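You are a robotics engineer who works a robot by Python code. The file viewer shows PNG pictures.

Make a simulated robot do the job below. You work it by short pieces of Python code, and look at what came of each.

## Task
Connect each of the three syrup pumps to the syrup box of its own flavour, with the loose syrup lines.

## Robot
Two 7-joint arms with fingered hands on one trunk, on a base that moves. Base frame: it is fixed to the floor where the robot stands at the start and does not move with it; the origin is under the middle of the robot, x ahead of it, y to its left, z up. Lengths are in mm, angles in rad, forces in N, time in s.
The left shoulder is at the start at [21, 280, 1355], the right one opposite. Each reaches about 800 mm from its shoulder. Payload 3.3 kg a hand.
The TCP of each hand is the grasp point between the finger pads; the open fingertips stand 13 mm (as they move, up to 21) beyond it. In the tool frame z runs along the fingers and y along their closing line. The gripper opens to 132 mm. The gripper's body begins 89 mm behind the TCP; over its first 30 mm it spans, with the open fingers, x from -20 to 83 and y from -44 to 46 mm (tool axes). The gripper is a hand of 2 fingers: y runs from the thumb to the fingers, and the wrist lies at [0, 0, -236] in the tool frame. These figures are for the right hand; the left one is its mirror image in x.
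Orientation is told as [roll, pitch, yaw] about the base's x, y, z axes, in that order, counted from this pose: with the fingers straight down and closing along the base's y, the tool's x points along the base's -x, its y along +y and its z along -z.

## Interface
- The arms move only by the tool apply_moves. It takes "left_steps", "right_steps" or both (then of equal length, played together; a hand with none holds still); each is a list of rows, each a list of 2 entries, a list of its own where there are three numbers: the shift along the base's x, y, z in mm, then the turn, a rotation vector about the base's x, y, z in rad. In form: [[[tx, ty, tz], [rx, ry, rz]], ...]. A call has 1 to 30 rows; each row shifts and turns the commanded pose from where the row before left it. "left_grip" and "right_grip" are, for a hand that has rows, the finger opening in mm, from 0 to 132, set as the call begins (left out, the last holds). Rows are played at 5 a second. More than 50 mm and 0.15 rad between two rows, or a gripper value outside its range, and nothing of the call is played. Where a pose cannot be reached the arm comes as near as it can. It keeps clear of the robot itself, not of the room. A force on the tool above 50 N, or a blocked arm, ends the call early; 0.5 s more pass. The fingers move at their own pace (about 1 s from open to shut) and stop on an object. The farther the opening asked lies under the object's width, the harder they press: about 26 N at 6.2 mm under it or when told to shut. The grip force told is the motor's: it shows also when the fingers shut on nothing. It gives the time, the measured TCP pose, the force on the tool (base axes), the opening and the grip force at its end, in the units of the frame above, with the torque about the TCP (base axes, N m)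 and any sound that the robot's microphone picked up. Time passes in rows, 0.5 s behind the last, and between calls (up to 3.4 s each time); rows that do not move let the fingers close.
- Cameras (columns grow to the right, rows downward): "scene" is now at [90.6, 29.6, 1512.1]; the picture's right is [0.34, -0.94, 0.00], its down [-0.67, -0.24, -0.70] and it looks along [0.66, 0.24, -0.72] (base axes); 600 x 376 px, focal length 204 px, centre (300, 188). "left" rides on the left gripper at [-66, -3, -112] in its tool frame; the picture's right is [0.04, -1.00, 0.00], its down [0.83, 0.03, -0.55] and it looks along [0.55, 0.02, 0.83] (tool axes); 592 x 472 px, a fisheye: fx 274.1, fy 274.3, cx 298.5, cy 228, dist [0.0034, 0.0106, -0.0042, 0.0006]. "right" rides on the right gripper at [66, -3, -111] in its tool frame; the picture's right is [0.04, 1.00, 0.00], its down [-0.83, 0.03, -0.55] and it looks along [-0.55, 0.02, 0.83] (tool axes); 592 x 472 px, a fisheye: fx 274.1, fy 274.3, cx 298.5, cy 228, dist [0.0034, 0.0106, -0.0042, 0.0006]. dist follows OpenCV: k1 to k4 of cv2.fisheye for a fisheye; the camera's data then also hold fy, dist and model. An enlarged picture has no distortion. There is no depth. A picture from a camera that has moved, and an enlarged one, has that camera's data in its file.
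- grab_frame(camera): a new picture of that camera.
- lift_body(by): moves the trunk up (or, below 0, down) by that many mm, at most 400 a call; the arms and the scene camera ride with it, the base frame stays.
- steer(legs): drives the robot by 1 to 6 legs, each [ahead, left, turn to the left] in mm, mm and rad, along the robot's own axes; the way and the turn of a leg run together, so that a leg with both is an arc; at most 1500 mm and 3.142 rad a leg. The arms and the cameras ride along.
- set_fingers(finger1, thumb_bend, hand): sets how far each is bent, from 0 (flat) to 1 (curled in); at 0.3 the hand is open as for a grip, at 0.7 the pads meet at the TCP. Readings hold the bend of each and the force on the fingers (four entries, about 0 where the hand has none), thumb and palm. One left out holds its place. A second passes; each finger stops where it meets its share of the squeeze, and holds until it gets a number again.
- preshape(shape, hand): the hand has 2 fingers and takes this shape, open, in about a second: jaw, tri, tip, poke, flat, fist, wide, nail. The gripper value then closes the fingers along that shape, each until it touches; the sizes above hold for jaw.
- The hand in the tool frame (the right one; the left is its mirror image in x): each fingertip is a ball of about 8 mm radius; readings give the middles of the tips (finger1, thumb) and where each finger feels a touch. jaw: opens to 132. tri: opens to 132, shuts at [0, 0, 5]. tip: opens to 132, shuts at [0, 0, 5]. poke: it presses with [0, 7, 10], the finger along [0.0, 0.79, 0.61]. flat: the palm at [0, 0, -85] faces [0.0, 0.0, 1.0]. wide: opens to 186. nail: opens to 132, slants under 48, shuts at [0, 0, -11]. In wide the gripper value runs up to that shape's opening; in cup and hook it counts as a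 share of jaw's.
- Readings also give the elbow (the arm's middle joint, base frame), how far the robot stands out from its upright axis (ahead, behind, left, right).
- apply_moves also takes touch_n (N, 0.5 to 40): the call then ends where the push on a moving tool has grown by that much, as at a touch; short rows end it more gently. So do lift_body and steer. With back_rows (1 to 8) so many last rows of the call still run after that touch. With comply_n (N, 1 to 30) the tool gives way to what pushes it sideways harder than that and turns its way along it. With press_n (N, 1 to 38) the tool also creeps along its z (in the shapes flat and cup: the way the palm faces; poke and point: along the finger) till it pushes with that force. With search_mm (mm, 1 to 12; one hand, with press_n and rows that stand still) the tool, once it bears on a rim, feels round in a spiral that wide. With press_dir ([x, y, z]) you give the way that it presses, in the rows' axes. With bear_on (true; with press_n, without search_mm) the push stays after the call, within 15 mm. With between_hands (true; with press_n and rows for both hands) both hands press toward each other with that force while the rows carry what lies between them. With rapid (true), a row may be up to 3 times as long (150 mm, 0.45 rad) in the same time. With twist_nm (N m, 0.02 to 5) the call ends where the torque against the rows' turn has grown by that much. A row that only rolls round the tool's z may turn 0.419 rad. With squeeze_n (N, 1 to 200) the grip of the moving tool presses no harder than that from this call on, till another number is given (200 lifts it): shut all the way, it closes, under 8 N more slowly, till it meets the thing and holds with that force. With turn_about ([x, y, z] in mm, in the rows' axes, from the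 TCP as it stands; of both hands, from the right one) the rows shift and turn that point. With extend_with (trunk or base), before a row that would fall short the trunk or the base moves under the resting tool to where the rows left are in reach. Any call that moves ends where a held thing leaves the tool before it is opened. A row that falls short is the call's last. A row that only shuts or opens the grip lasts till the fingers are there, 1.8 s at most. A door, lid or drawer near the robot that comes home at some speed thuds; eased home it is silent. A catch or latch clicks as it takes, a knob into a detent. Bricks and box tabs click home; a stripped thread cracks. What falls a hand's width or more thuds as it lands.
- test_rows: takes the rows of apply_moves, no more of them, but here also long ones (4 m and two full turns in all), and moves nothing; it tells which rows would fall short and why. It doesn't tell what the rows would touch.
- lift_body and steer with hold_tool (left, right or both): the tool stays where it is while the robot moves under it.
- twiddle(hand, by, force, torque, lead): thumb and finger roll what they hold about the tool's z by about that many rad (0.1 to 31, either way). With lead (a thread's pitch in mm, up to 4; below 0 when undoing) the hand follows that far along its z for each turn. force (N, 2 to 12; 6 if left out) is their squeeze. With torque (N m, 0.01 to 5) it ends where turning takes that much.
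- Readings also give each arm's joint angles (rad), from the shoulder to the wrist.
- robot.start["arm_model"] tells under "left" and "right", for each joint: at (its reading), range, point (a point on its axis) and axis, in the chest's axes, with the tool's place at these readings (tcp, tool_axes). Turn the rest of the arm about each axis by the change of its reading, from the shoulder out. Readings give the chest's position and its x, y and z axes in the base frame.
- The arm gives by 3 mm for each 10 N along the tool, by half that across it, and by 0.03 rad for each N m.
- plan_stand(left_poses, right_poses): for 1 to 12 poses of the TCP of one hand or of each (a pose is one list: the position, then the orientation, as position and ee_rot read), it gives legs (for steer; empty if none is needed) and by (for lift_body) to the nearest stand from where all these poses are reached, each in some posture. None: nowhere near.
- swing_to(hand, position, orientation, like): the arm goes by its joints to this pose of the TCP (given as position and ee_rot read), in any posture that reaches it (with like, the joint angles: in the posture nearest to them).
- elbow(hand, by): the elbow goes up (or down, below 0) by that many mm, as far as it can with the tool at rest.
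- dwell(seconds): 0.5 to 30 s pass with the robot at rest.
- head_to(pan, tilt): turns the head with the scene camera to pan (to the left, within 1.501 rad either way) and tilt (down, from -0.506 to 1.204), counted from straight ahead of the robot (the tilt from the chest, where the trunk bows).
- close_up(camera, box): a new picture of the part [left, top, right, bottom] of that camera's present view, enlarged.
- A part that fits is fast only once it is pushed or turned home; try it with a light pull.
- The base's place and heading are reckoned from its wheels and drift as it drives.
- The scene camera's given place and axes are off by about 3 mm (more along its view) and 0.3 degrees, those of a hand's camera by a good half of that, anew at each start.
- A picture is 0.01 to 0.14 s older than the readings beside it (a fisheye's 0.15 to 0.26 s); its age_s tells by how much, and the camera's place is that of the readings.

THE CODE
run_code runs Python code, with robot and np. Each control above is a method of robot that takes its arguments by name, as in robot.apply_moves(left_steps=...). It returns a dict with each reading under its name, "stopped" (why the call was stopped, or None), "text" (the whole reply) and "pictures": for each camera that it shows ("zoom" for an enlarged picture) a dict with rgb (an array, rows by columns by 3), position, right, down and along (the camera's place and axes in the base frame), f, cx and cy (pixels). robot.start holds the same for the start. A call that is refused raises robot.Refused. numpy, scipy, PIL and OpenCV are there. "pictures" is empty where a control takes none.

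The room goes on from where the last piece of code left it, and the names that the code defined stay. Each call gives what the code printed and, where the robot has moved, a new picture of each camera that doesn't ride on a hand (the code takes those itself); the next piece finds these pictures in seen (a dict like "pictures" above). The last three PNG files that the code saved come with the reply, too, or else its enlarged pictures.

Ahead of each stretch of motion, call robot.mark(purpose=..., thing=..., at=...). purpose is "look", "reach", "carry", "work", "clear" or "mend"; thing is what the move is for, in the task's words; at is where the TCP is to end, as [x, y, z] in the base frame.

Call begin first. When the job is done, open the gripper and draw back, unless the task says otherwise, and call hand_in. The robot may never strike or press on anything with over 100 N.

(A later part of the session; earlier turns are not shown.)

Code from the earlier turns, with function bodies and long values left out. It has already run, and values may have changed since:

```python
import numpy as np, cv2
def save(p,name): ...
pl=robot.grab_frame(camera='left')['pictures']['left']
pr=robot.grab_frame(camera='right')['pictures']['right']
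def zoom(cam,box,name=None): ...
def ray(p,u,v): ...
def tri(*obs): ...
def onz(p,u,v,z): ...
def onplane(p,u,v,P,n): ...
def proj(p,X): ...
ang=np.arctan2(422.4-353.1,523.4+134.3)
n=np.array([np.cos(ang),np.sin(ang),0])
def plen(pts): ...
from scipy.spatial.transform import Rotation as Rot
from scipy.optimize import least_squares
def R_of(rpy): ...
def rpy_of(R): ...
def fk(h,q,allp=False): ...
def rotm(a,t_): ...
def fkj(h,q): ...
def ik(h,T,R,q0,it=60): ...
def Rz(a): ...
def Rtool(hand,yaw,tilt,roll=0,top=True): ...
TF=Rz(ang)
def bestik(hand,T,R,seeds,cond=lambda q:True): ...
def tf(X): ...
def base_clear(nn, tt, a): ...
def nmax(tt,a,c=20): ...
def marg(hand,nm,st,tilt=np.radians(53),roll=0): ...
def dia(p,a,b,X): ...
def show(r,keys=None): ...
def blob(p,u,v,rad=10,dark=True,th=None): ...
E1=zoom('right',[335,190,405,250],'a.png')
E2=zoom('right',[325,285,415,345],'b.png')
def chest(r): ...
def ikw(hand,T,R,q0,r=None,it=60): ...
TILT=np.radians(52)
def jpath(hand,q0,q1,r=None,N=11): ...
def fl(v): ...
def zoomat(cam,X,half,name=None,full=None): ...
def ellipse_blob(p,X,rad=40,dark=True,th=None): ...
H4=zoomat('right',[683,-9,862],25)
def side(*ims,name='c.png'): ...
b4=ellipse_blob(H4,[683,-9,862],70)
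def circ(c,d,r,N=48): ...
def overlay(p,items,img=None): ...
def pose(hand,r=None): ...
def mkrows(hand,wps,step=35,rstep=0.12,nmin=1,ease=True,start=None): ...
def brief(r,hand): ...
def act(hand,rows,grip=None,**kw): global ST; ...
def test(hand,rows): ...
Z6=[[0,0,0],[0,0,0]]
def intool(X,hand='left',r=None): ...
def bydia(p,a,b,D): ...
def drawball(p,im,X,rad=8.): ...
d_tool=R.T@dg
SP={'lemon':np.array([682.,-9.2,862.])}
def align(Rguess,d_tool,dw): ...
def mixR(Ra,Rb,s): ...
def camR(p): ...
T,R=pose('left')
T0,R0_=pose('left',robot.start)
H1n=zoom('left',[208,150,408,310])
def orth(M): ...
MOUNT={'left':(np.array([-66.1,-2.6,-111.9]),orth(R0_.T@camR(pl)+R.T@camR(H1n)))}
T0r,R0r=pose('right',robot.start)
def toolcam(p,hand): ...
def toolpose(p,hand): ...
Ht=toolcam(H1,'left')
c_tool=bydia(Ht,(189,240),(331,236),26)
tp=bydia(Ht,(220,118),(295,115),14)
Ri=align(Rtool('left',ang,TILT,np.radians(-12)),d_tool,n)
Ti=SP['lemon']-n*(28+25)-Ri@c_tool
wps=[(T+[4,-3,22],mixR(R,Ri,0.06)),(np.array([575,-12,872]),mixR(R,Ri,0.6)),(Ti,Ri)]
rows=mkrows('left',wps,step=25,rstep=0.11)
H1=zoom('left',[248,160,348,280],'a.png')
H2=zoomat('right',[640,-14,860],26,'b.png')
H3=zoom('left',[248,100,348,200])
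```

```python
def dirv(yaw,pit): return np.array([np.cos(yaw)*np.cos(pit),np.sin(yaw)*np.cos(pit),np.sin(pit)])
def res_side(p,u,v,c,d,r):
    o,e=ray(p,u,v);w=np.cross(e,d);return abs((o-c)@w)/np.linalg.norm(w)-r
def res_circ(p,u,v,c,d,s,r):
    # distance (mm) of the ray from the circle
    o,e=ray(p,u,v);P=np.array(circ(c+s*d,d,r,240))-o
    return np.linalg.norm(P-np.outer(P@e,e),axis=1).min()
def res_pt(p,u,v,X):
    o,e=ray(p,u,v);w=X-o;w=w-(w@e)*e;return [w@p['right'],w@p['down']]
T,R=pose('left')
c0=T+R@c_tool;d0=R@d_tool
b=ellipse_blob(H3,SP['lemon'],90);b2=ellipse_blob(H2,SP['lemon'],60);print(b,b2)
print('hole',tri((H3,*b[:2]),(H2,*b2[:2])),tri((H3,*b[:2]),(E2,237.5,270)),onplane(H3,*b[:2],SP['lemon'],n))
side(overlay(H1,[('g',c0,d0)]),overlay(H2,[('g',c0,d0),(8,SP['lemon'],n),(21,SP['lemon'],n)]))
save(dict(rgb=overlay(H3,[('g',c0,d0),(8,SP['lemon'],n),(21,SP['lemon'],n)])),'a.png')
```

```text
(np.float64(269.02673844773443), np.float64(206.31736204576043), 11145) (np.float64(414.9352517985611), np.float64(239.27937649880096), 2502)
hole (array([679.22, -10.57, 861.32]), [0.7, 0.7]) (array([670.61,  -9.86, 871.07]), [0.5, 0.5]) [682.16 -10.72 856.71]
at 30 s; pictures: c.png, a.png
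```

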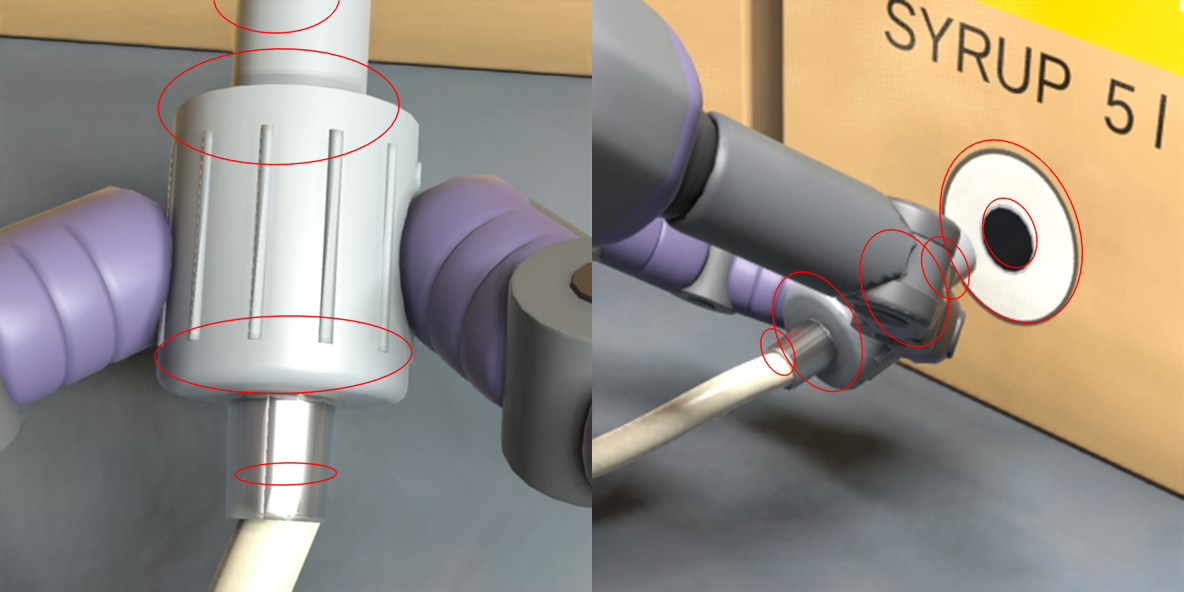

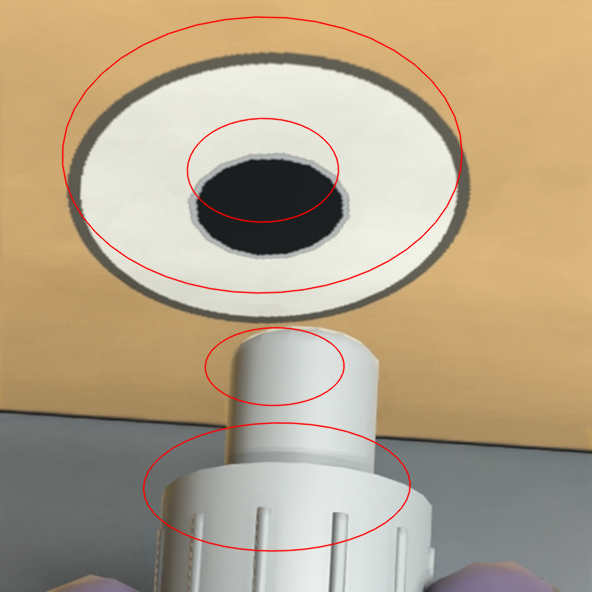

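```python
from scipy import ndimage as ndi
def projv(p,X):
    X=np.atleast_2d(X)-p['position'];c=X@camR(p)
    return np.c_[p['cx']+p['f']*c[:,0]/c[:,2],p['cy']+p['f']*c[:,1]/c[:,2]]
def edge_at(p,uv,nrm,k=6,sig=1.0,sign=0):
    s=np.arange(-k,k+.01,.25);tt=np.array([-nrm[1],nrm[0]])
    prof=0
    for o in(-1.5,0,1.5):
        P=uv+np.outer(s,nrm)+o*tt
        prof=prof+np.array([ndi.map_coordinates(p['rgb'][...,c].astype(float),[P[:,1],P[:,0]],order=1,mode='nearest') for c in range(3)])/3
    g=ndi.gaussian_filter1d(prof,sig*4,axis=1,order=1,mode='nearest')*4
    m=np.linalg.norm(g,axis=0) if sign==0 else sign*g.sum(0)
    i=m.argmax();return uv+s[i]*nrm,m[i]
def ring_pts(p,X,nn,r,k,sign):
    P=projv(p,np.array(circ(np.array(X),nn,r,73))[:-1]);out=[]
    for i in range(72):
        tg_=P[(i+1)%72]-P[i-1];nr=np.array([tg_[1],-tg_[0]]);nr/=np.linalg.norm(nr)
        if nr@(P[i]-P.mean(0))<0:nr=-nr
        out.append(edge_at(p,P[i],nr,k,1.0,sign)[0])
    return np.array(out)
def circle_on_plane(p,pts,X,nn):
    Q=np.array([onplane(p,u,v,X,nn) for u,v in pts]);a=np.cross([0,0,1],nn);a/=np.linalg.norm(a);b=np.cross(nn,a)
    xy=np.c_[(Q-X)@a,(Q-X)@b]
    s=least_squares(lambda x:np.hypot(xy[:,0]-x[0],xy[:,1]-x[1])-x[2],[0,0,np.hypot(*xy.T).mean()],loss='soft_l1',f_scale=.1)
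    return X+s.x[0]*a+s.x[1]*b,s.x[2],np.median(abs(s.fun))
Xs=np.array([681,-9.5,862.])
for p,(u,v) in [(E2,(237.5,270)),(H4,b4[:2]),(H2,b2[:2])]:
    X=onplane(p,u,v,Xs,n);sc=p['f']/np.linalg.norm(X-p['position'])
    print([circle_on_plane(p,ring_pts(p,X,n,r_,k*sc,sg),X,n)[1:] for r_,k,sg in [(19.5,2,-1),(20.7,1.5,1),(7.3,1.5,1)]])
# connector widths in E1 (on the table)
def width(p,X,d,r,k=1.5):
    o=p['position'];w=np.cross(d,X-o);w/=np.linalg.norm(w);E=[]
    for sg in(1,-1):
        a,b=projv(p,[X+sg*w*r,X+sg*w*(r+1)]);nr=b-a;sc=np.linalg.norm(nr);E.append(edge_at(p,a,nr/sc,k*sc)[0])
    return E
for nm,cu,yaw,z,ss in [('g',(262,372),-1.787,831,[(23,7),(20,7),(12,13),(0,13),(-10.5,13),(-17,5.5),(-24,5),(-32,4)]),('w',(277,196),-1.718,827,[(23,4),(20,4),(12,9.3),(0,9.3),(-10.5,9.3),(-17,5.5),(-24,5),(-32,4)])]:
    c=onz(E1,*cu,z);d=dirv(yaw,0)
    print(nm,[(s,round(dia(E1,*width(E1,c+s*d,d,r_),c+s*d),2)) for s,r_ in ss])
```

```text
[(np.float64(19.164063063539583), np.float64(0.024518814664164168)), (np.float64(20.41528625978666), np.float64(0.031207582747740048)), (np.float64(7.433473701943078), np.float64(0.033792619714644534))]
[(np.float64(19.24908729800901), np.float64(0.04025589979868549)), (np.float64(20.501606821589803), np.float64(0.02529783767348981)), (np.float64(7.46492010864445), np.float64(0.0426246283986238))]
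[(np.float64(19.128391823285966), np.float64(0.039507689440990035)), (np.float64(20.376723636242787), np.float64(0.047119268133998915)), (np.float64(7.393100420363321), np.float64(0.0444143309608247))]
g [(23, np.float64(13.99)), (20, np.float64(14.04)), (12, np.float64(24.97)), (0, np.float64(25.11)), (-10.5, np.float64(25.06)), (-17, np.float64(10.36)), (-24, np.float64(9.84)), (-32, np.float64(7.5))]
w [(23, np.float64(8.01)), (20, np.float64(8.05)), (12, np.float64(17.91)), (0, np.float64(18.55)), (-10.5, np.float64(17.95)), (-17, np.float64(10.44)), (-24, np.float64(9.8)), (-32, np.float64(6.93))]
at 30 s; pictures: none, as the robot has not moved
```

```python
# connector frame: origin at the shoulder (front face of the body), d toward the tip
GEO=dict(g=dict(r=12.5,rs=7.,L=27.,Ls=14.,Lf=39.5,fil=1.2),w=dict(r=9.,rs=4.,L=27.,Ls=14.,Lf=39.5,fil=1.0))
def model_pts(p,kind,c,d,G=None,parts='sbfTBF'):
    G=G or GEO[kind];o=p['position'];out=[];lab=[]
    e=o-c;e=e-(e@d)*d;h=np.linalg.norm(e);e/=h;w=np.cross(d,e)
    def sidep(s,r,l):
        ca=r/h;sa=np.sqrt(1-ca*ca)
        for sg in(1,-1):
            nr=ca*e+sg*sa*w;out.append((c+s*d+r*nr,nr));lab.append(l)
    def arc(s,r,sg,l,amax=55):
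        for a in np.radians(np.linspace(-amax,amax,9)):
            nr=np.cos(a)*e+np.sin(a)*w;out.append((c+s*d+r*nr,sg*d));lab.append(l)
    if 's' in parts:
        for s in np.linspace(5,G['Ls']-3,6): sidep(s,G['rs'],'s')
    if 'b' in parts:
        for s in (-1.2,-2,-2.8,-G['L']+2.6,-G['L']+3.2,-G['L']+3.8): sidep(s,G['r'],'b')
    if 'f' in parts:
        for s in np.linspace(-G['L']-4,-G['Lf']+1.5,5): sidep(s,4.8+(s+G['Lf'])*0.04,'f')
    if 'T' in parts: arc(G['Ls'],G['rs']-G['fil'],1,'T',45)
    if 'B' in parts: arc(0,G['r'],1,'B',65)
    if 'F' in parts: arc(-G['Lf'],4.8,-1,'F',40)
    X=np.array([x for x,_ in out]);Nn=np.array([x for _,x in out])
    return X,Nn,np.array(lab)
def fitconn(ps,kind,c,d,free=None,fixd=None,ks=(1.5,.8,.5),parts='sbfTBF',name=None,G=None):
    G=dict(G or GEO[kind]);free=free or []
    a=np.cross(d,[.3,.1,1]);a/=np.linalg.norm(a);b=np.cross(d,a);d0=np.array(d)
    def unpack(x):
        dd=d0+x[3]*a+x[4]*b;dd/=np.linalg.norm(dd);g=dict(G)
        for i,k in enumerate(free): g[k]=x[5+i]
        return x[:3],dd,g
    x=np.r_[c,0,0,[G[k] for k in free]]
    for k in ks:
        cc,dd,g=unpack(x);obs=[]
        for p in ps:
            X,Nn,lab=model_pts(p,kind,cc,dd,g,parts);U=projv(p,X);V=projv(p,X+Nn*.5)-U;V/=np.linalg.norm(V,axis=1)[:,None]
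            sc=p['f']/((cc-p['position'])@p['along']);H,W=p['rgb'].shape[:2]
            ok=(U>8).all(1)&(U[:,0]<W-8)&(U[:,1]<H-8)
            ee=[edge_at(p,U[i],V[i],max(2,k*sc)) for i in range(len(U))]
            E=np.array([e[0] for e in ee]);ok&=np.array([e[1] for e in ee])>2.5
            obs.append((p,E,V,ok,sc))
        def f(x):
            cc,dd,g=unpack(x);rr=[]
            for p,E,V,ok,sc in obs:
                U=projv(p,model_pts(p,kind,cc,dd,g,parts)[0]);rr.append((((U-E)*V).sum(1)/sc)[ok])
            rr=np.concatenate(rr)
            if fixd is not None: rr=np.r_[rr,100*dd@fixd]
            return rr
        s=least_squares(f,x,loss='cauchy',f_scale=max(.08,k/6),x_scale=np.r_[1,1,1,.03,.03,[1]*len(free)]);x=s.x
    cc,dd,g=unpack(x)
    if name:
        ims=[]
        for p,E,V,ok,sc in obs:
            im=p['rgb'].copy();U=projv(p,model_pts(p,kind,cc,dd,g,parts)[0])
            for e,u,o in zip(E,U,ok):
                if o: cv2.circle(im,tuple(np.round(e).astype(int)),2,(0,255,0),-1)
                cv2.circle(im,tuple(np.round(u).astype(int)),1,(255,0,0),-1)
            ims.append(im)
        side(*ims,name=name)
    return cc,dd,{k:round(g[k],2) for k in free},round(float(np.median(abs(s.fun))),3)
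Tq,Rq=toolpose(H1n,'left')
Hn=toolcam(H1n,'left')
c_=bydia(Hn,(191,185),(328,183),25)
res0=fitconn([Hn],'g',c_+1*d_tool,d_tool,free=['Ls','Lf'],fixd=Rq.T@[0,0,1],ks=(2,1,.6),name='a.png');print(res0)
res1=fitconn([Hn],'g',res0[0],res0[1],free=['Ls','Lf'],name='b.png');print(res1,Rq@res1[1],Tq+Rq@res0[0])
```

```text
(array([-6.83,  0.83, 15.52]), array([-0.62, -0.02,  0.79]), {'Ls': np.float64(15.4), 'Lf': np.float64(41.04)}, 0.061)
(array([-6.28,  1.06, 14.98]), array([-0.55, -0.01,  0.83]), {'Ls': np.float64(16.85), 'Lf': np.float64(40.58)}, 0.11) [-0.25 -0.97 -0.08] [515.61   3.07 830.84]
at 30 s; pictures: a.png, b.png
```

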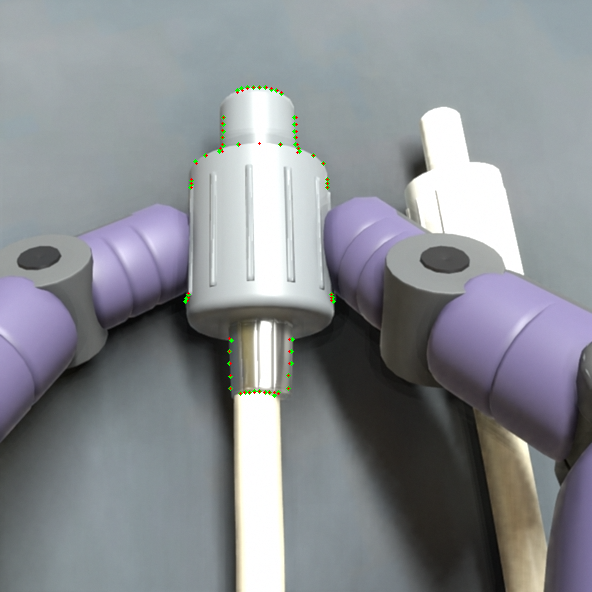

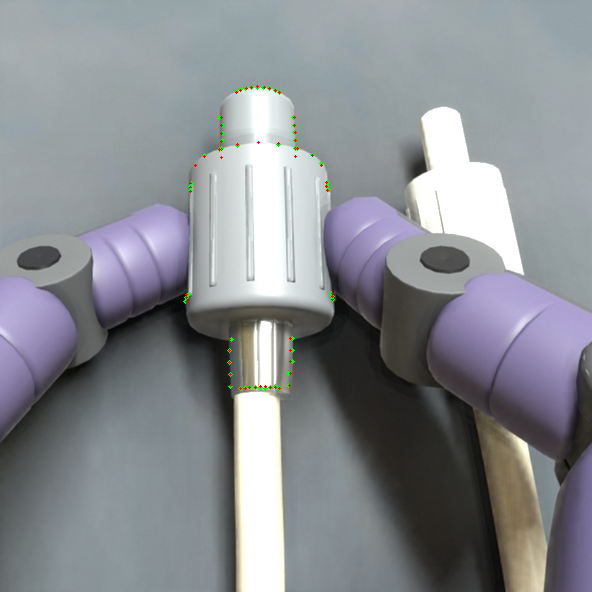

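```python
for k in GEO: GEO[k].update(L=28.5,Ls=14.3,Lf=41.)
def fitman(kind,c,d,sides=(),arcs=(),ribs=None,pts=(),nrib=12,prior=None):
    G=GEO[kind];a=np.cross(d,[.3,.1,1]);a/=np.linalg.norm(a);b=np.cross(d,a);d0=np.array(d)
    def un(x): dd=d0+x[3]*a+x[4]*b;return x[:3],dd/np.linalg.norm(dd)
    def f(x):
        cc,dd=un(x);rr=[res_side(p,u,v,cc,dd,r_) for p,u,v,r_ in sides]
        for p,u,v,s,r_ in arcs:
            o,e=ray(p,u,v);w=o-cc;w=w-(w@dd)*dd;  # hit on cylinder r, near side
            ep=e-(e@dd)*dd;A_=ep@ep;B_=w@ep;C_=w@w-r_*r_;t_=(-B_-np.sqrt(max(B_*B_-A_*C_,0)))/A_
            rr.append((o+t_*e-cc)@dd-s)
        if ribs:
            p,fr,re=ribs;e=p['position']-cc;e-=(e@dd)*dd;e/=np.linalg.norm(e);w=np.cross(dd,e)
            for lst,s in((fr,x[6]),(re,x[7])):
                for k,u,v in lst:
                    an=x[5]+k*2*np.pi/nrib;rr+=res_pt(p,u,v,cc+s*dd+(G['r']+.4)*(np.cos(an)*e+np.sin(an)*w))
        for p,u,v,s,wt in pts: rr+=list(wt*np.array(res_pt(p,u,v,cc+s*dd)))
        rr+=[.01*(x[6]+4),.01*(x[7]+24),.01*x[5]]
        return np.array(rr)
    s=least_squares(f,np.r_[c,0,0,0,-4,-24],loss='soft_l1',f_scale=.15,x_scale=[1,1,1,.03,.03,.1,1,1])
    cc,dd=un(s.x);return cc,dd,s.x[5:],np.round(s.fun,2)
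def snap(p,u,v,nr,k=4,sign=0): nr=np.array(nr,float);return tuple(edge_at(p,np.array([u,v],float),nr/np.linalg.norm(nr),k,1.0,sign)[0])
H1t,H3t=toolcam(H1,'left'),toolcam(H3,'left')
X=[1,0]
sides=[(H1t,*snap(H1,u,v,X),r_) for u,v,r_ in [(233,60,7),(236,10,7),(367,60,7),(369,10,7),(175,125,12.5),(158,365,12.5),(419,135,12.5),(408,380,12.5)]]+[(H3t,*snap(H3,u,v,X),r_) for u,v,r_ in [(227,420,7),(230,380,7),(377,380,7),(376,420,7)]]
print([np.round(s[1:3],1) for s in sides])
arcs=[(H1t,*snap(H1,u,v,[0,1]),0,12.5) for u,v in [(200,94),(240,86),(300,84),(360,93),(400,106)]]
ribs=(H1t,[(-1.5,207,131),(-.5,267,125),(.5,337,129),(1.5,393,143)],[(-1.5,194,339),(-.5,254,338),(.5,327,343),(1.5,384,351)])
cc,dd,ex,rs_=fitman('g',res0[0],res0[1],sides,arcs,ribs);print(cc,dd,ex,rs_)
Tq,Rq=toolpose(H1,'left');print(Tq,pose('left')[0]);dw=Rq@dd;print('yaw,pitch',np.arctan2(dw[1],dw[0]),np.degrees(np.arcsin(dw[2])))
def fitring(p,X,nn,radii=((19.2,1.5,-1),(20.45,1.2,1),(7.43,1.,1)),freen=False):
    X=np.array(X,float);a=np.cross([0.01,0.02,1],nn);a/=np.linalg.norm(a);b=np.cross(nn,a);x=np.r_[X,0,0]
    def un(x): m=nn+x[3]*a+x[4]*b;return x[:3],m/np.linalg.norm(m)
    for it in range(3):
        Xc,m=un(x);sc=p['f']/np.linalg.norm(Xc-p['position'])
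        obs=[(ring_pts(p,Xc,m,r_,k*sc*(1,.6,.4)[it],sg),r_) for r_,k,sg in radii]
        H,W=p['rgb'].shape[:2]
        obs=[(np.array([ray(p,u,v)[1] for u,v in P if 5<u<W-5 and 5<v<H-5]),r_) for P,r_ in obs]
        def f(x):
            Xc,m=un(x);o=p['position'];rr=[]
            for E,r_ in obs:
                Q=o+E*(((Xc-o)@m)/(E@m))[:,None];rr.append(np.linalg.norm(Q-Xc,axis=1)-r_)
            return np.r_[np.concatenate(rr),x[3:]*(0.01 if freen else 1000)]
        s=least_squares(f,x,loss='cauchy',f_scale=.1);x=s.x
    return un(x)+(np.median(abs(s.fun)),)
nt=Rq.T@n
X0=onplane(H3t,*b[:2],Rq.T@(np.array([680,-10,862])-Tq),nt)
for fr in(False,True):
    hx,hn,e_=fitring(H3t,X0,nt,freen=fr);print('hole tool',hx,'world',Tq+Rq@hx,Rq@hn,e_)
    tip=cc+dd*14.3;print('tip->hole (n,t,z)',TF.T@Rq@(hx-tip))
```

```text
[array([234.8,  60. ]), array([236.8,  10. ]), array([367.5,  60. ]), array([369.8,  10. ]), array([175.2, 125. ]), array([156., 365.]), array([418.2, 135. ]), array([408., 380.]), array([227.5, 420. ]), array([230., 380.]), array([377.5, 380. ]), array([375.8, 420. ])]
[-8.94 -0.15 14.23] [-0.74 -0.08  0.67] [  0.04  -4.11 -24.44] [-0.14 -0.02  0.   -0.01  0.05  0.31  0.1   0.09  0.03  0.03 -0.03 -0.01  0.01  0.03 -0.   -0.02 -0.01 -0.12 -0.03 -0.01 -0.06  0.06  0.02  0.09  0.06 -0.19
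  0.03  0.03  0.   -0.02 -0.05  0.07  0.01 -0.   -0.    0.  ]
[623.84 -16.43 868.65] [625.3 -15.3 869. ]
yaw,pitch 0.05448203684101345 10.522198136499762
hole tool [-29.65   1.89  42.53] world [675.21  -9.94 865.34] [ 0.99  0.1  -0.  ] 0.053305560178023015
tip->hole (n,t,z) [21.02  2.34 -4.23]
hole tool [-29.61   1.9   42.79] world [675.38  -9.95 865.14] [ 0.99  0.1  -0.  ] 0.035776041522204594
tip->hole (n,t,z) [21.19  2.31 -4.42]
at 30 s; pictures: none, as the robot has not moved
```

```python
def correction(hand,cc,dd,hx,nt,gap,Ls=14.3,frac=1.0):
    # all in tool frame; returns new world pose
    T,R=pose(hand)
    v=np.cross(dd,nt);s=np.linalg.norm(v);Q=Rot.from_rotvec(v/s*np.arctan2(s,dd@nt)*frac).as_matrix()
    tip=cc+dd*Ls;goal=hx-nt*gap
    return T+R@(goal-Q@tip),R@Q
Tn,Rn=correction('left',cc,dd,hx,nt,7)
print(Tn-pose('left')[0],np.degrees(np.arccos(-Rn[2,2])))
rows=mkrows('left',[(Tn,Rn)],step=6,rstep=.05)
r=act('left',rows+[Z6])
H1=zoom('left',[248,160,348,280],'a.png')
H3=zoom('left',[248,110,348,210],'b.png')
H2=zoomat('right',[655,-12,860],26,'c.png')
```

```text
[14.35  2.33  1.19] 42.30166057936848
{'stopped': None, 'time': 34.6, 'left_position': [638.3, -14.2, 870.8], 'left_ee_rot': [-0.264, -0.703, 0.365], 'left_contact_force': [0.1, 0.0, -0.5], 'left_wrist_torque': [0.0, 0.01, -0.04], 'left_width': 21.8, 'left_gripper_force': 26.0, 'left_fingertips': [[-0.1, 16.6, 3.7], [0.1, -18.1, 3.7]], 'left_finger forces': [23.5, 0.0, 0.0, 0.1, 23.8, 0.0], 'left_joint angles': [0.824, 0.044, -1.065, 1.412, 0.613, -1.559, 2.513]}
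  >> left joints allow a turn about the tool's z of: [6.283, -1.222]
at 35 s; pictures: scene, a.png, b.png, c.png
```

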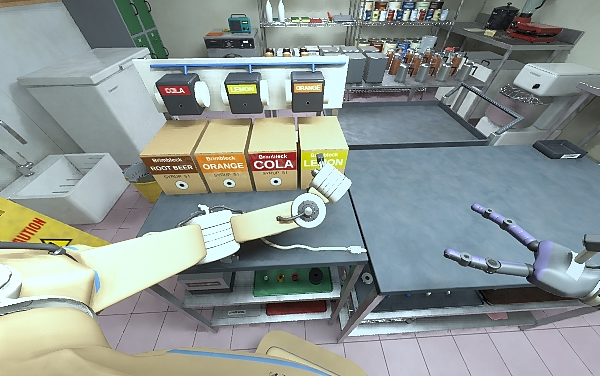

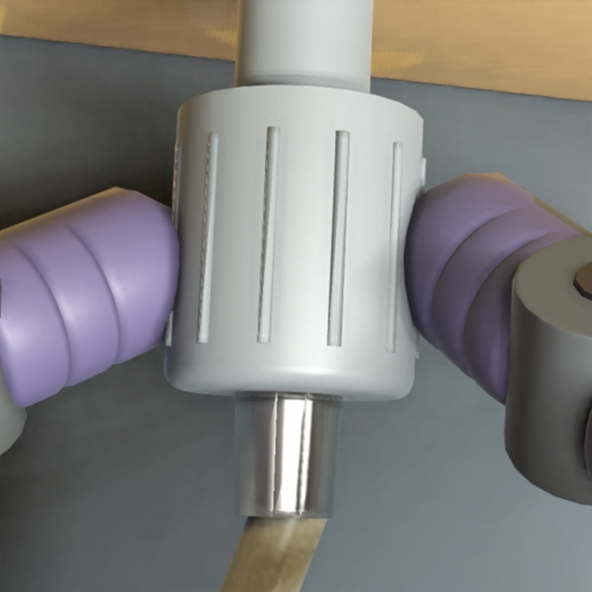

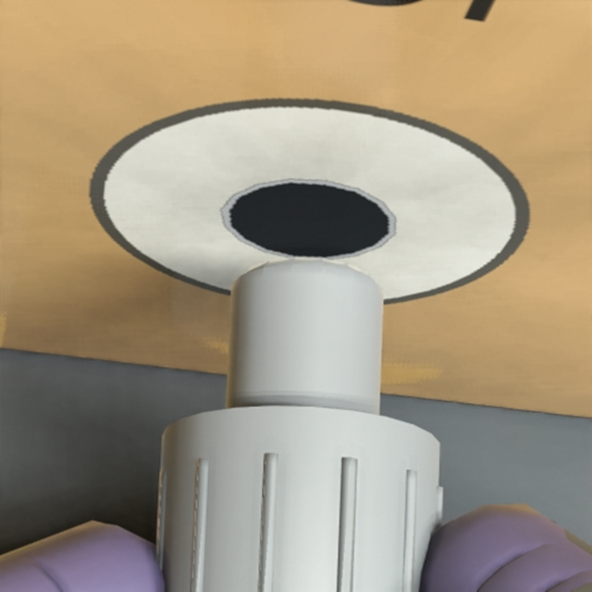

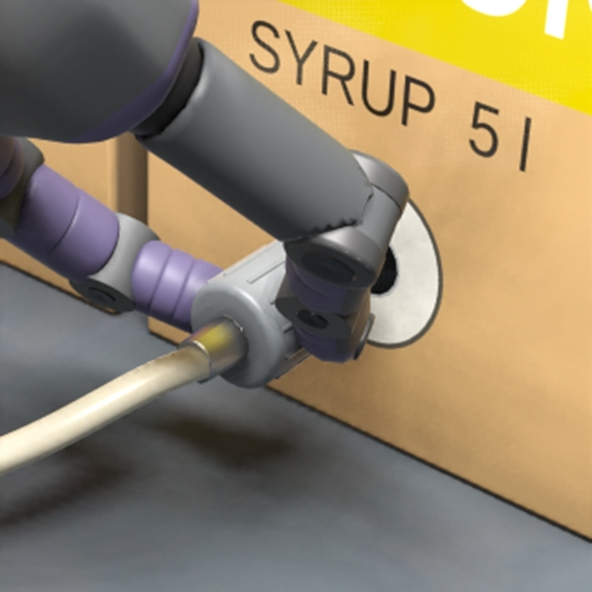

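```python
def measure(hand,kind,Ha,Hb,cc,dd,sideA,sideB,arcA,fr,re,hx,ringkw={},pw=None):
    At,Bt=toolcam(Ha,hand),toolcam(Hb,hand)
    sides=[(At,*snap(Ha,u,v,[1,0],3),r_) for u,v,r_ in sideA]+[(Bt,*snap(Hb,u,v,[1,0],3),r_) for u,v,r_ in sideB]
    arcs=[(At,*snap(Ha,u,v,[0,1],3),0,GEO[kind]['r']) for u,v in arcA]
    cc,dd,ex,rs_=fitman(kind,cc,dd,sides,arcs,(At,fr,re) if fr else None)
    print('conn',cc,dd,ex,'maxres',abs(rs_).max())
    Tq,Rq=toolpose(Ha,hand);R=orth(Rq+pose(hand)[1]);nt=R.T@n
    dw=TF.T@R@dd;print('yaw err deg',np.degrees(np.arctan2(dw[1],dw[0])).round(1),'pitch deg',np.degrees(np.arcsin(dw[2])).round(1))
    hx,hn,e_=fitring(Bt,hx,nt,**ringkw);print('hole tool',hx,'world',pose(hand)[0]+R@hx,Tq+Rq@hx,round(e_,3))
    print('tip->hole (n,t,z)',TF.T@R@(hx-cc-dd*14.3))
    return cc,dd,hx,nt
T,R=pose('left')
X0=onplane(toolcam(H3,'left'),309,219,cc+dd*21.3,R.T@n)
cc,dd,hx,nt=measure('left','g',H1,H3,cc,dd,[(237,60,7),(239,10,7),(371,60,7),(373,10,7),(178,125,12.5),(165,365,12.5),(423,135,12.5),(414,372,12.5)],[(228,370,7),(230,320,7),(382,320,7),(381,370,7)],
 [(200,95),(240,87),(300,85),(360,92),(400,104)],[(-1.5,215,131),(-.5,274,127),(.5,343,131),(1.5,398,142)],[(-1.5,203,342),(-.5,264,342),(.5,335,345),(1.5,390,351)],X0)
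Tq,Rq=toolpose(H1,'left')
save(dict(rgb=overlay(H2,[('g',Tq+Rq@(cc-dd*14),Rq@dd),(20.45,Tq+Rq@hx,n)])),'a.png')
```

```text
conn [-9.36 -0.58 14.85] [-0.78 -0.08  0.62] [  0.06  -4.15 -24.55] maxres 0.39
yaw err deg 1.3 pitch deg 3.5
hole tool [-25.93  -1.95  28.77] world [676.59  -9.6  866.78] [676.85  -9.4  865.02] 0.078
tip->hole (n,t,z) [ 7.39  0.33 -0.13]
at 35 s; pictures: a.png
```

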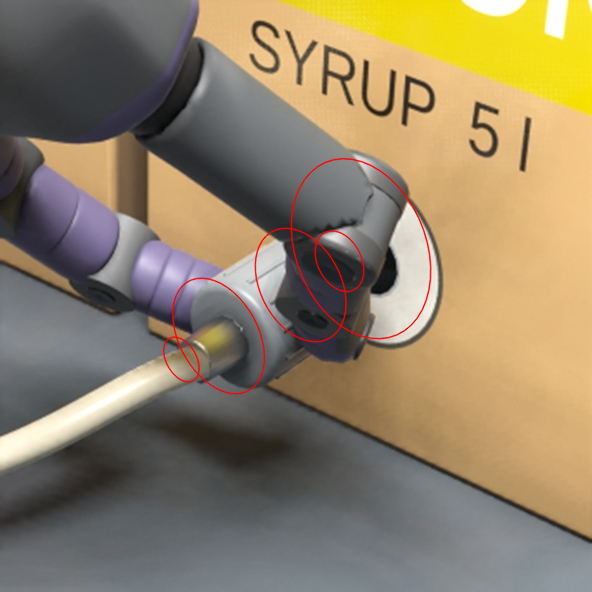

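```python
T,R=pose('left');Tstart=T.copy()
robot.mark(purpose='work',thing='grey connector, into the lemon box spout',at=fl(T+n*22))
tt_=TF[:,1]
rows=[[fl(n*3.0+tt_*0.15),[0,0,0]]]*2+[[fl(n*2),[0,0,0]]]*2+[[fl(n*2+tt_*.1+[0,0,.25]),[0,0,0]]]*6
r=act('left',rows,touch_n=6)
print('moved',TF.T@(pose('left')[0]-Tstart),'F',TF.T@np.array(r['left_contact_force']))
H3=zoom('left',[248,120,348,280],'b.png')
H2=zoomat('right',[660,-12,860],26,'c.png')
```

```text
{'stopped': "stopped in row 6 (left hand): the force on the tool changed by as much as was asked; the commanded pose now lies on the row's line, as far along as the tool got", 'time': 37.1, 'left_position': [646.6, -13.5, 869.4], 'left_ee_rot': [-0.264, -0.703, 0.365], 'left_contact_force': [-1.9, 1.1, -2.2], 'left_wrist_torque': [0.03, 0.02, -0.03], 'left_width': 21.9, 'left_gripper_force': 25.9, 'left_fingertips': [[0.0, 16.0, 4.2], [0.1, -18.1, 3.7]], 'left_finger forces': [24.3, 0.1, 0.1, 0.0, 23.6, 0.0], 'left_joint angles': [0.819, 0.033, -1.03, 1.381, 0.599, -1.531, 2.494]}
  >> left joints allow a turn about the tool's z of: [6.283, -1.222]
  >> stopped in row 6 (left hand): the force on the tool changed by as much as was asked; the commanded pose now lies on the row's line, as far along as the tool got
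moved [ 8.33 -0.17 -1.4 ] F [-1.77  1.29 -2.2 ]
at 37 s; pictures: scene, b.png, c.png
```

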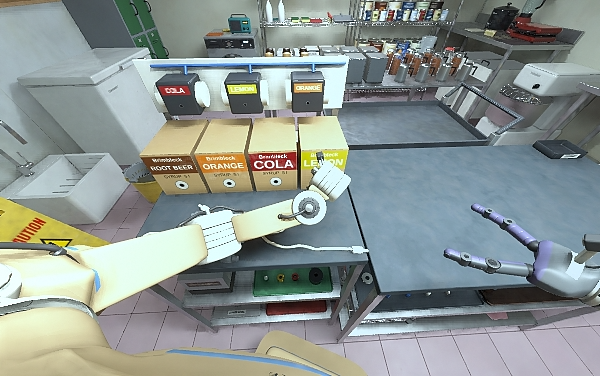

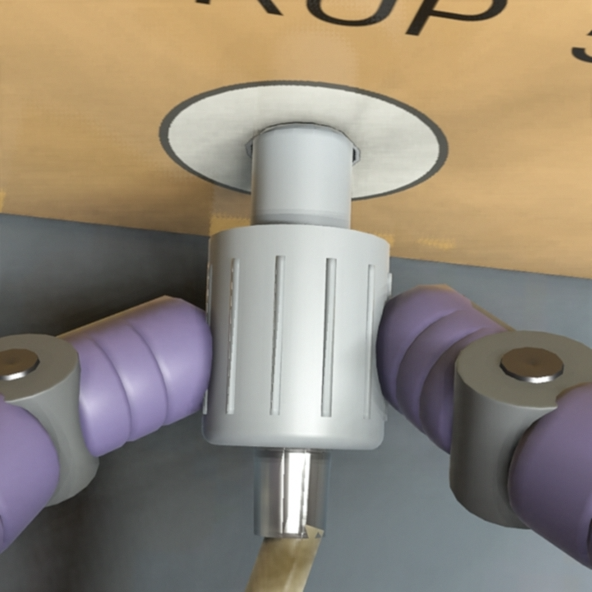

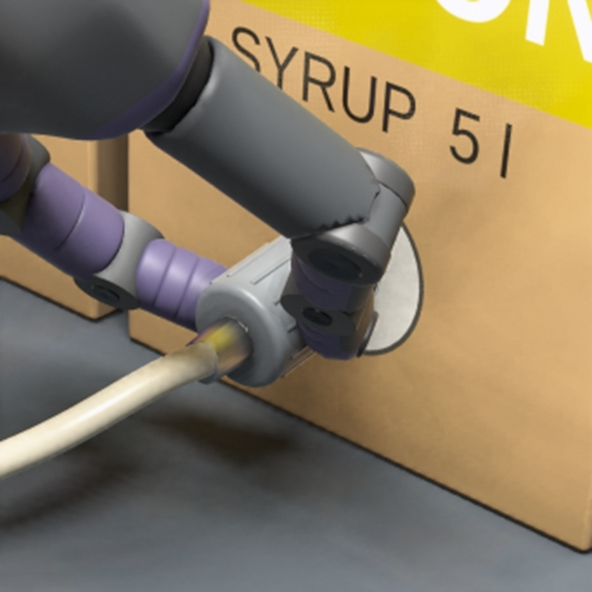

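```python
H1=zoom('left',[248,160,348,280],'a.png')
H3=zoom('left',[268,130,338,200],'b.png')
H4=zoom('left',[248,110,348,210])
```

```text
at 37 s; pictures: a.png, b.png
```

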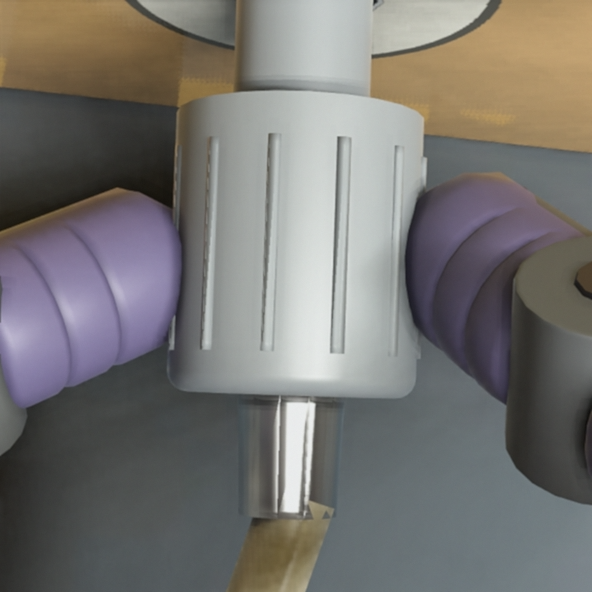

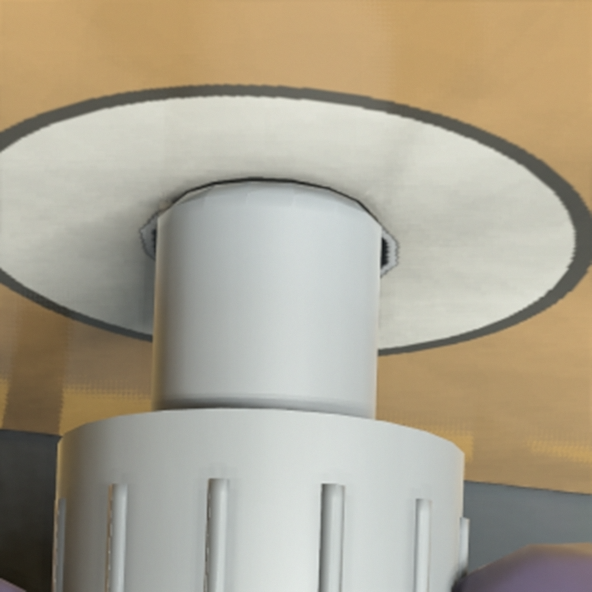

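```python
T,R=pose('left')
hx0=onplane(toolcam(H3,'left'),270,243,cc+dd*14.3,R.T@n)
H4t=toolcam(H4,'left');print(projv(H4t,hx0))
cc2,dd2,hx,nt=measure('left','g',H1,H4,cc,dd,[(235,60,7),(237,10,7),(371,60,7),(372,10,7),(177,130,12.5),(167,368,12.5),(424,138,12.5),(415,375,12.5)],[],
 [(200,99),(240,92),(300,90),(360,95),(400,104)],[(-1.5,214,136),(-.5,275,133),(.5,345,136),(1.5,399,145)],[(-1.5,206,348),(-.5,266,350),(.5,338,353),(1.5,392,355)],hx0,ringkw=dict(radii=((19.2,1.5,-1),(20.45,1.2,1))))
im=overlay(toolcam(H3,'left'),[(8.3,hx,nt),(20.45,hx,nt),(7,cc2+dd2*13,dd2),(5.8,cc2+dd2*14.3,dd2),(12.5,cc2,dd2)]);save(dict(rgb=im),'a.png')
```

```text
[[306.77 297.67]]
conn [-10.36  -0.56  13.08] [-0.82 -0.07  0.57] [  0.08  -4.05 -24.26] maxres 0.25
yaw err deg 2.4 pitch deg 6.9
hole tool [-20.45  -1.5   22.74] world [676.83  -9.81 866.19] [676.25 -10.03 866.06] 0.035
tip->hole (n,t,z) [-0.18 -0.4  -2.11]
at 37 s; pictures: a.png
```

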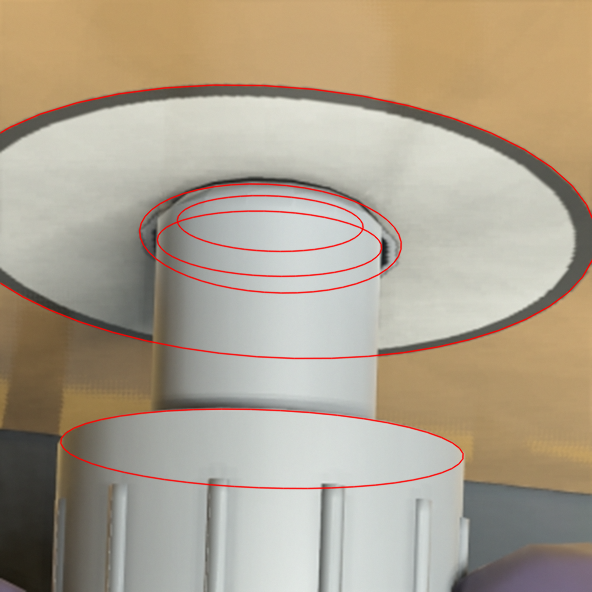

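```python
for k in GEO: GEO[k].update(Ls=15.)
T,R=pose('left');cc,dd=cc2,dd2
pin=np.array([0,0,4.])
Q=Rot.from_rotvec(tt_*np.radians(3.0)+np.array([0,0,-np.radians(1.0)])).as_matrix()
tipw=T+R@(cc+dd*15);goal=tipw+[0,0,-2.9]-tt_*0.4-n*0.5
Tn=goal-Q@R@(cc+dd*15);print(TF.T@(Tn-T))
rows=mkrows('left',[(Tn,Q@R)],nmin=2,ease=False)+[Z6]+[[fl(n*1.5),[0,0,0]]]*2+[[fl(n*1.5+[0,0,.5]),[0,0,0]]]*4
r=act('left',rows,touch_n=7)
print('moved',TF.T@(pose('left')[0]-Tstart),'F',TF.T@np.array(r['left_contact_force']))
H3=zoom('left',[248,120,348,280],'b.png')
H2=zoomat('right',[660,-12,860],26,'c.png')
```

```text
[-0.41  0.15 -1.26]
{'stopped': None, 'time': 39.2, 'left_position': [654.1, -12.8, 869.1], 'left_ee_rot': [-0.246, -0.646, 0.334], 'left_contact_force': [-3.6, -1.1, -1.1], 'left_wrist_torque': [0.0, 0.08, -0.08], 'left_width': 22.4, 'left_gripper_force': 26.6, 'left_fingertips': [[0.0, 16.0, 4.2], [0.1, -18.1, 3.7]], 'left_finger forces': [24.5, 0.0, 0.0, 0.0, 25.1, 0.1], 'left_joint angles': [0.796, -0.005, -0.885, 1.351, 0.538, -1.52, 2.412]}
  >> left joints allow a turn about the tool's z of: [6.283, -1.222]
moved [15.86 -0.26 -1.7 ] F [-3.7  -0.72 -1.1 ]
at 39 s; pictures: scene, b.png, c.png
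```

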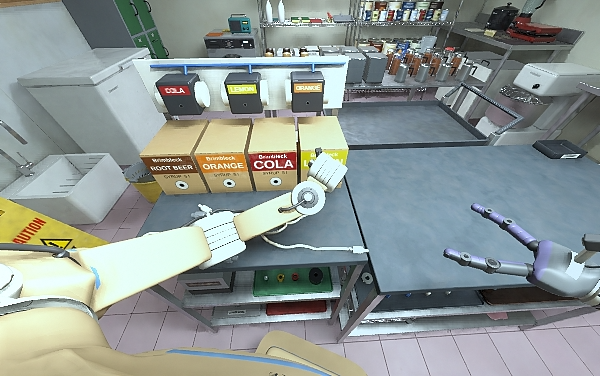

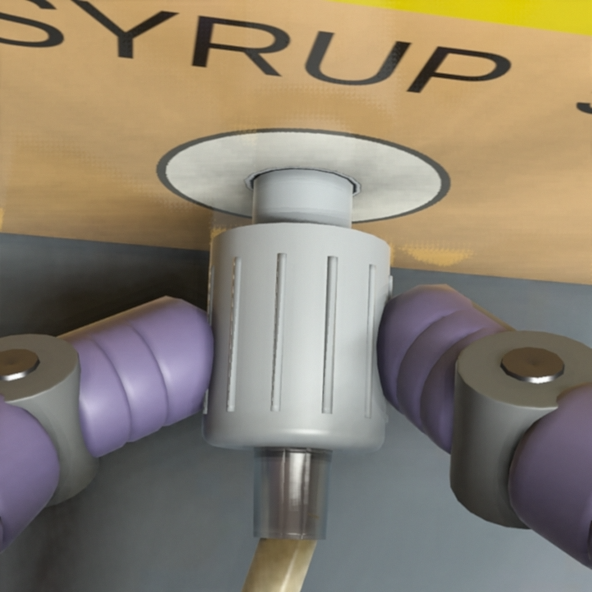

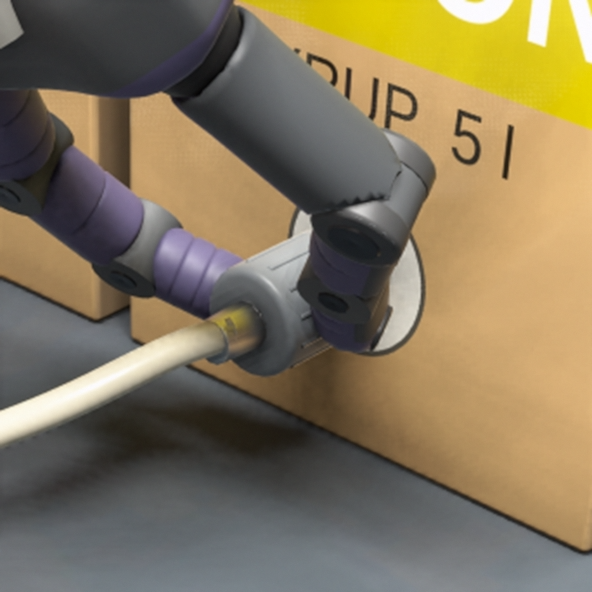

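```python
rows=[[fl(n*1.5),[0,0,0]]]*9
r=act('left',rows,touch_n=16)
print('moved',TF.T@(pose('left')[0]-Tstart),'F',TF.T@np.array(r['left_contact_force']))
H3=zoom('left',[248,120,348,280],'b.png')
H2=zoomat('right',[660,-12,890],45,'c.png')
```

```text
{'stopped': None, 'time': 41.3, 'left_position': [661.9, -11.4, 870.2], 'left_ee_rot': [-0.241, -0.644, 0.329], 'left_contact_force': [-17.0, -2.2, -1.8], 'left_wrist_torque': [-0.02, 0.03, -0.14], 'left_width': 22.3, 'left_gripper_force': 26.0, 'left_fingertips': [[0.0, 16.0, 4.2], [0.1, -18.1, 3.7]], 'left_finger forces': [26.2, 0.1, 0.0, 0.0, 26.6, 0.0], 'left_joint angles': [0.799, -0.026, -0.833, 1.302, 0.51, -1.485, 2.386]}
  >> left joints allow a turn about the tool's z of: [6.283, -1.222]
  >> heard: snap
moved [23.76  0.31 -0.6 ] F [-17.14  -0.41  -1.8 ]
at 41 s; pictures: scene, b.png, c.png
```

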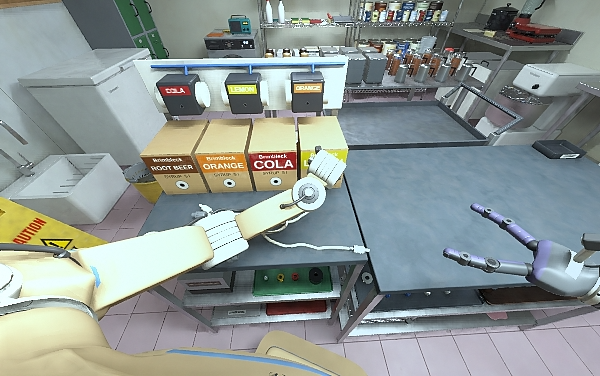

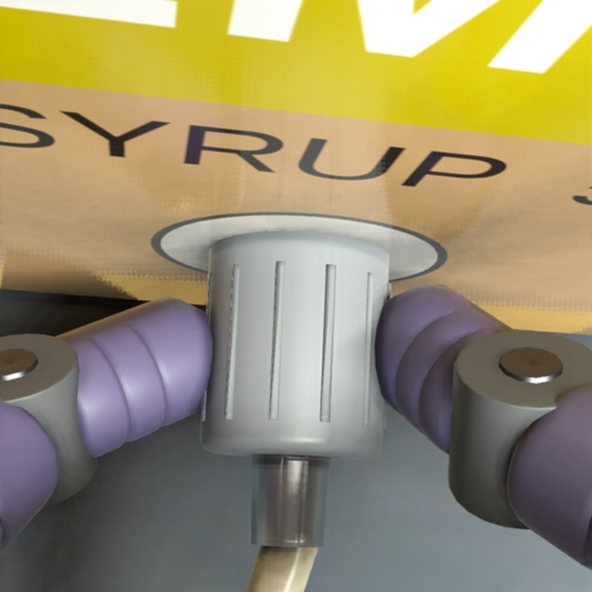

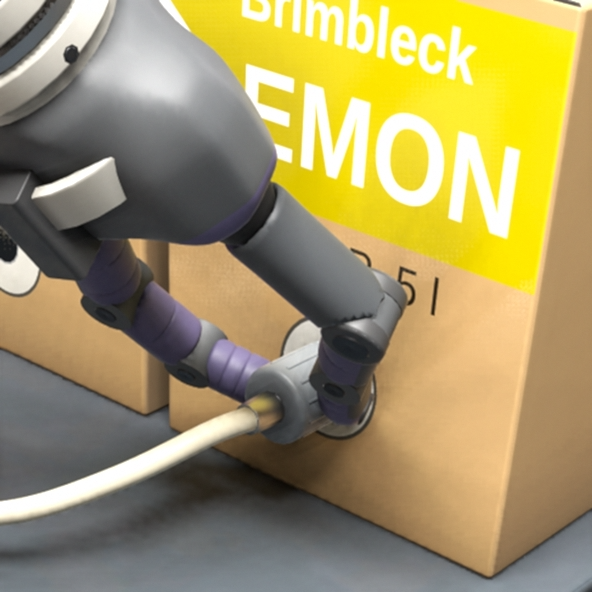

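```python
rows=[[fl(-n*2.2),[0,0,0]]]*3+[Z6]*2
r=act('left',rows)
print('moved',TF.T@(pose('left')[0]-Tstart),'F',TF.T@np.array(r['left_contact_force']))
H3=zoom('left',[248,120,348,280],'b.png')
G2=robot.grab_frame(camera='right')['pictures']['right']
H2=zoom('right',[90,60,340,260],'c.png')
```

```text
{'stopped': None, 'time': 42.4, 'left_position': [660.2, -11.3, 869.3], 'left_ee_rot': [-0.245, -0.648, 0.335], 'left_contact_force': [-3.8, -1.2, -3.5], 'left_wrist_torque': [0.05, 0.02, -0.06], 'left_width': 21.6, 'left_gripper_force': 26.2, 'left_fingertips': [[0.0, 16.0, 4.2], [0.1, -18.1, 3.7]], 'left_finger forces': [24.1, 0.1, 0.0, 0.0, 24.8, 0.0], 'left_joint angles': [0.799, -0.017, -0.855, 1.319, 0.525, -1.496, 2.395]}
  >> left joints allow a turn about the tool's z of: [6.283, -1.222]
moved [22.08  0.59 -1.5 ] F [-3.9 -0.8 -3.5]
at 42 s; pictures: scene, b.png, c.png
```

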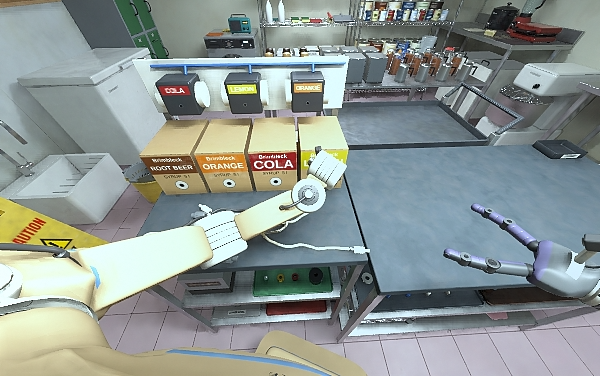

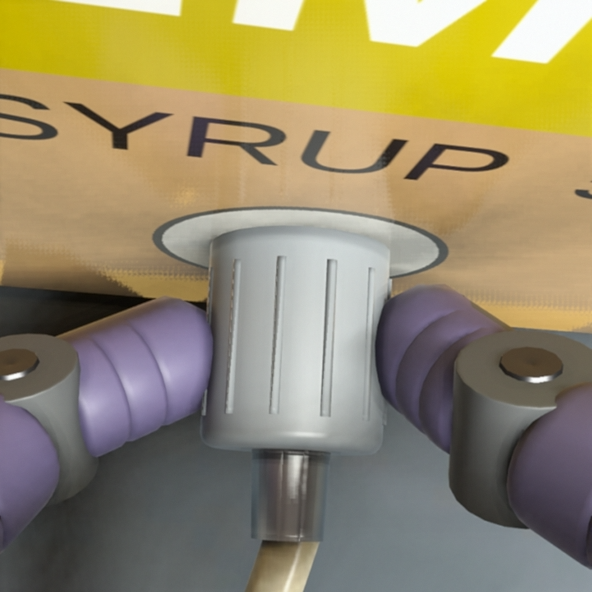

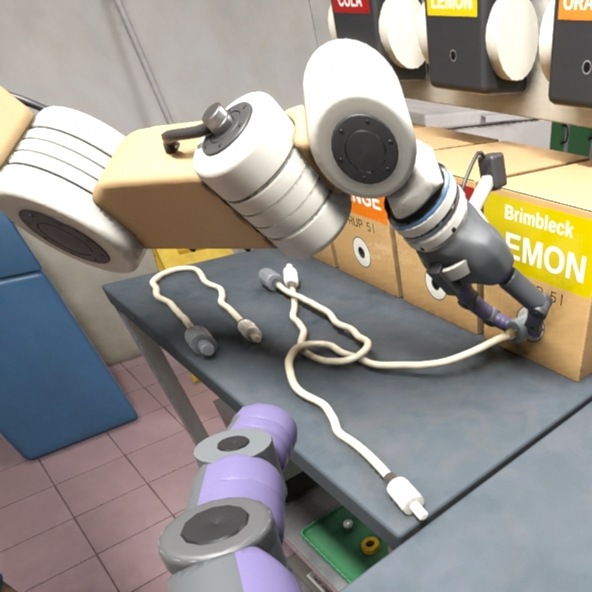

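```python
rows=[[fl(-n*2.5+[0,0,-.4]),[0,0,0]]]*2+[Z6]*2
r=act('left',rows)
print('moved',TF.T@(pose('left')[0]-Tstart),'F',TF.T@np.array(r['left_contact_force']))
H3=zoom('left',[248,120,348,280],'b.png')
H2=zoom('right',[130,130,280,240],'c.png')
```

```text
{'stopped': None, 'time': 43.3, 'left_position': [659.2, -10.7, 869.2], 'left_ee_rot': [-0.249, -0.652, 0.339], 'left_contact_force': [7.9, 0.1, -0.2], 'left_wrist_torque': [0.05, -0.01, -0.12], 'left_width': 21.2, 'left_gripper_force': 25.5, 'left_fingertips': [[0.0, 16.0, 4.2], [0.1, -18.1, 3.7]], 'left_finger forces': [23.1, 0.0, 0.0, 0.0, 23.9, 0.0], 'left_joint angles': [0.799, -0.01, -0.874, 1.333, 0.539, -1.501, 2.402]}
  >> left joints allow a turn about the tool's z of: [6.283, -1.222]
moved [21.15  1.29 -1.6 ] F [ 7.87 -0.73 -0.2 ]
at 43 s; pictures: scene, b.png, c.png
```

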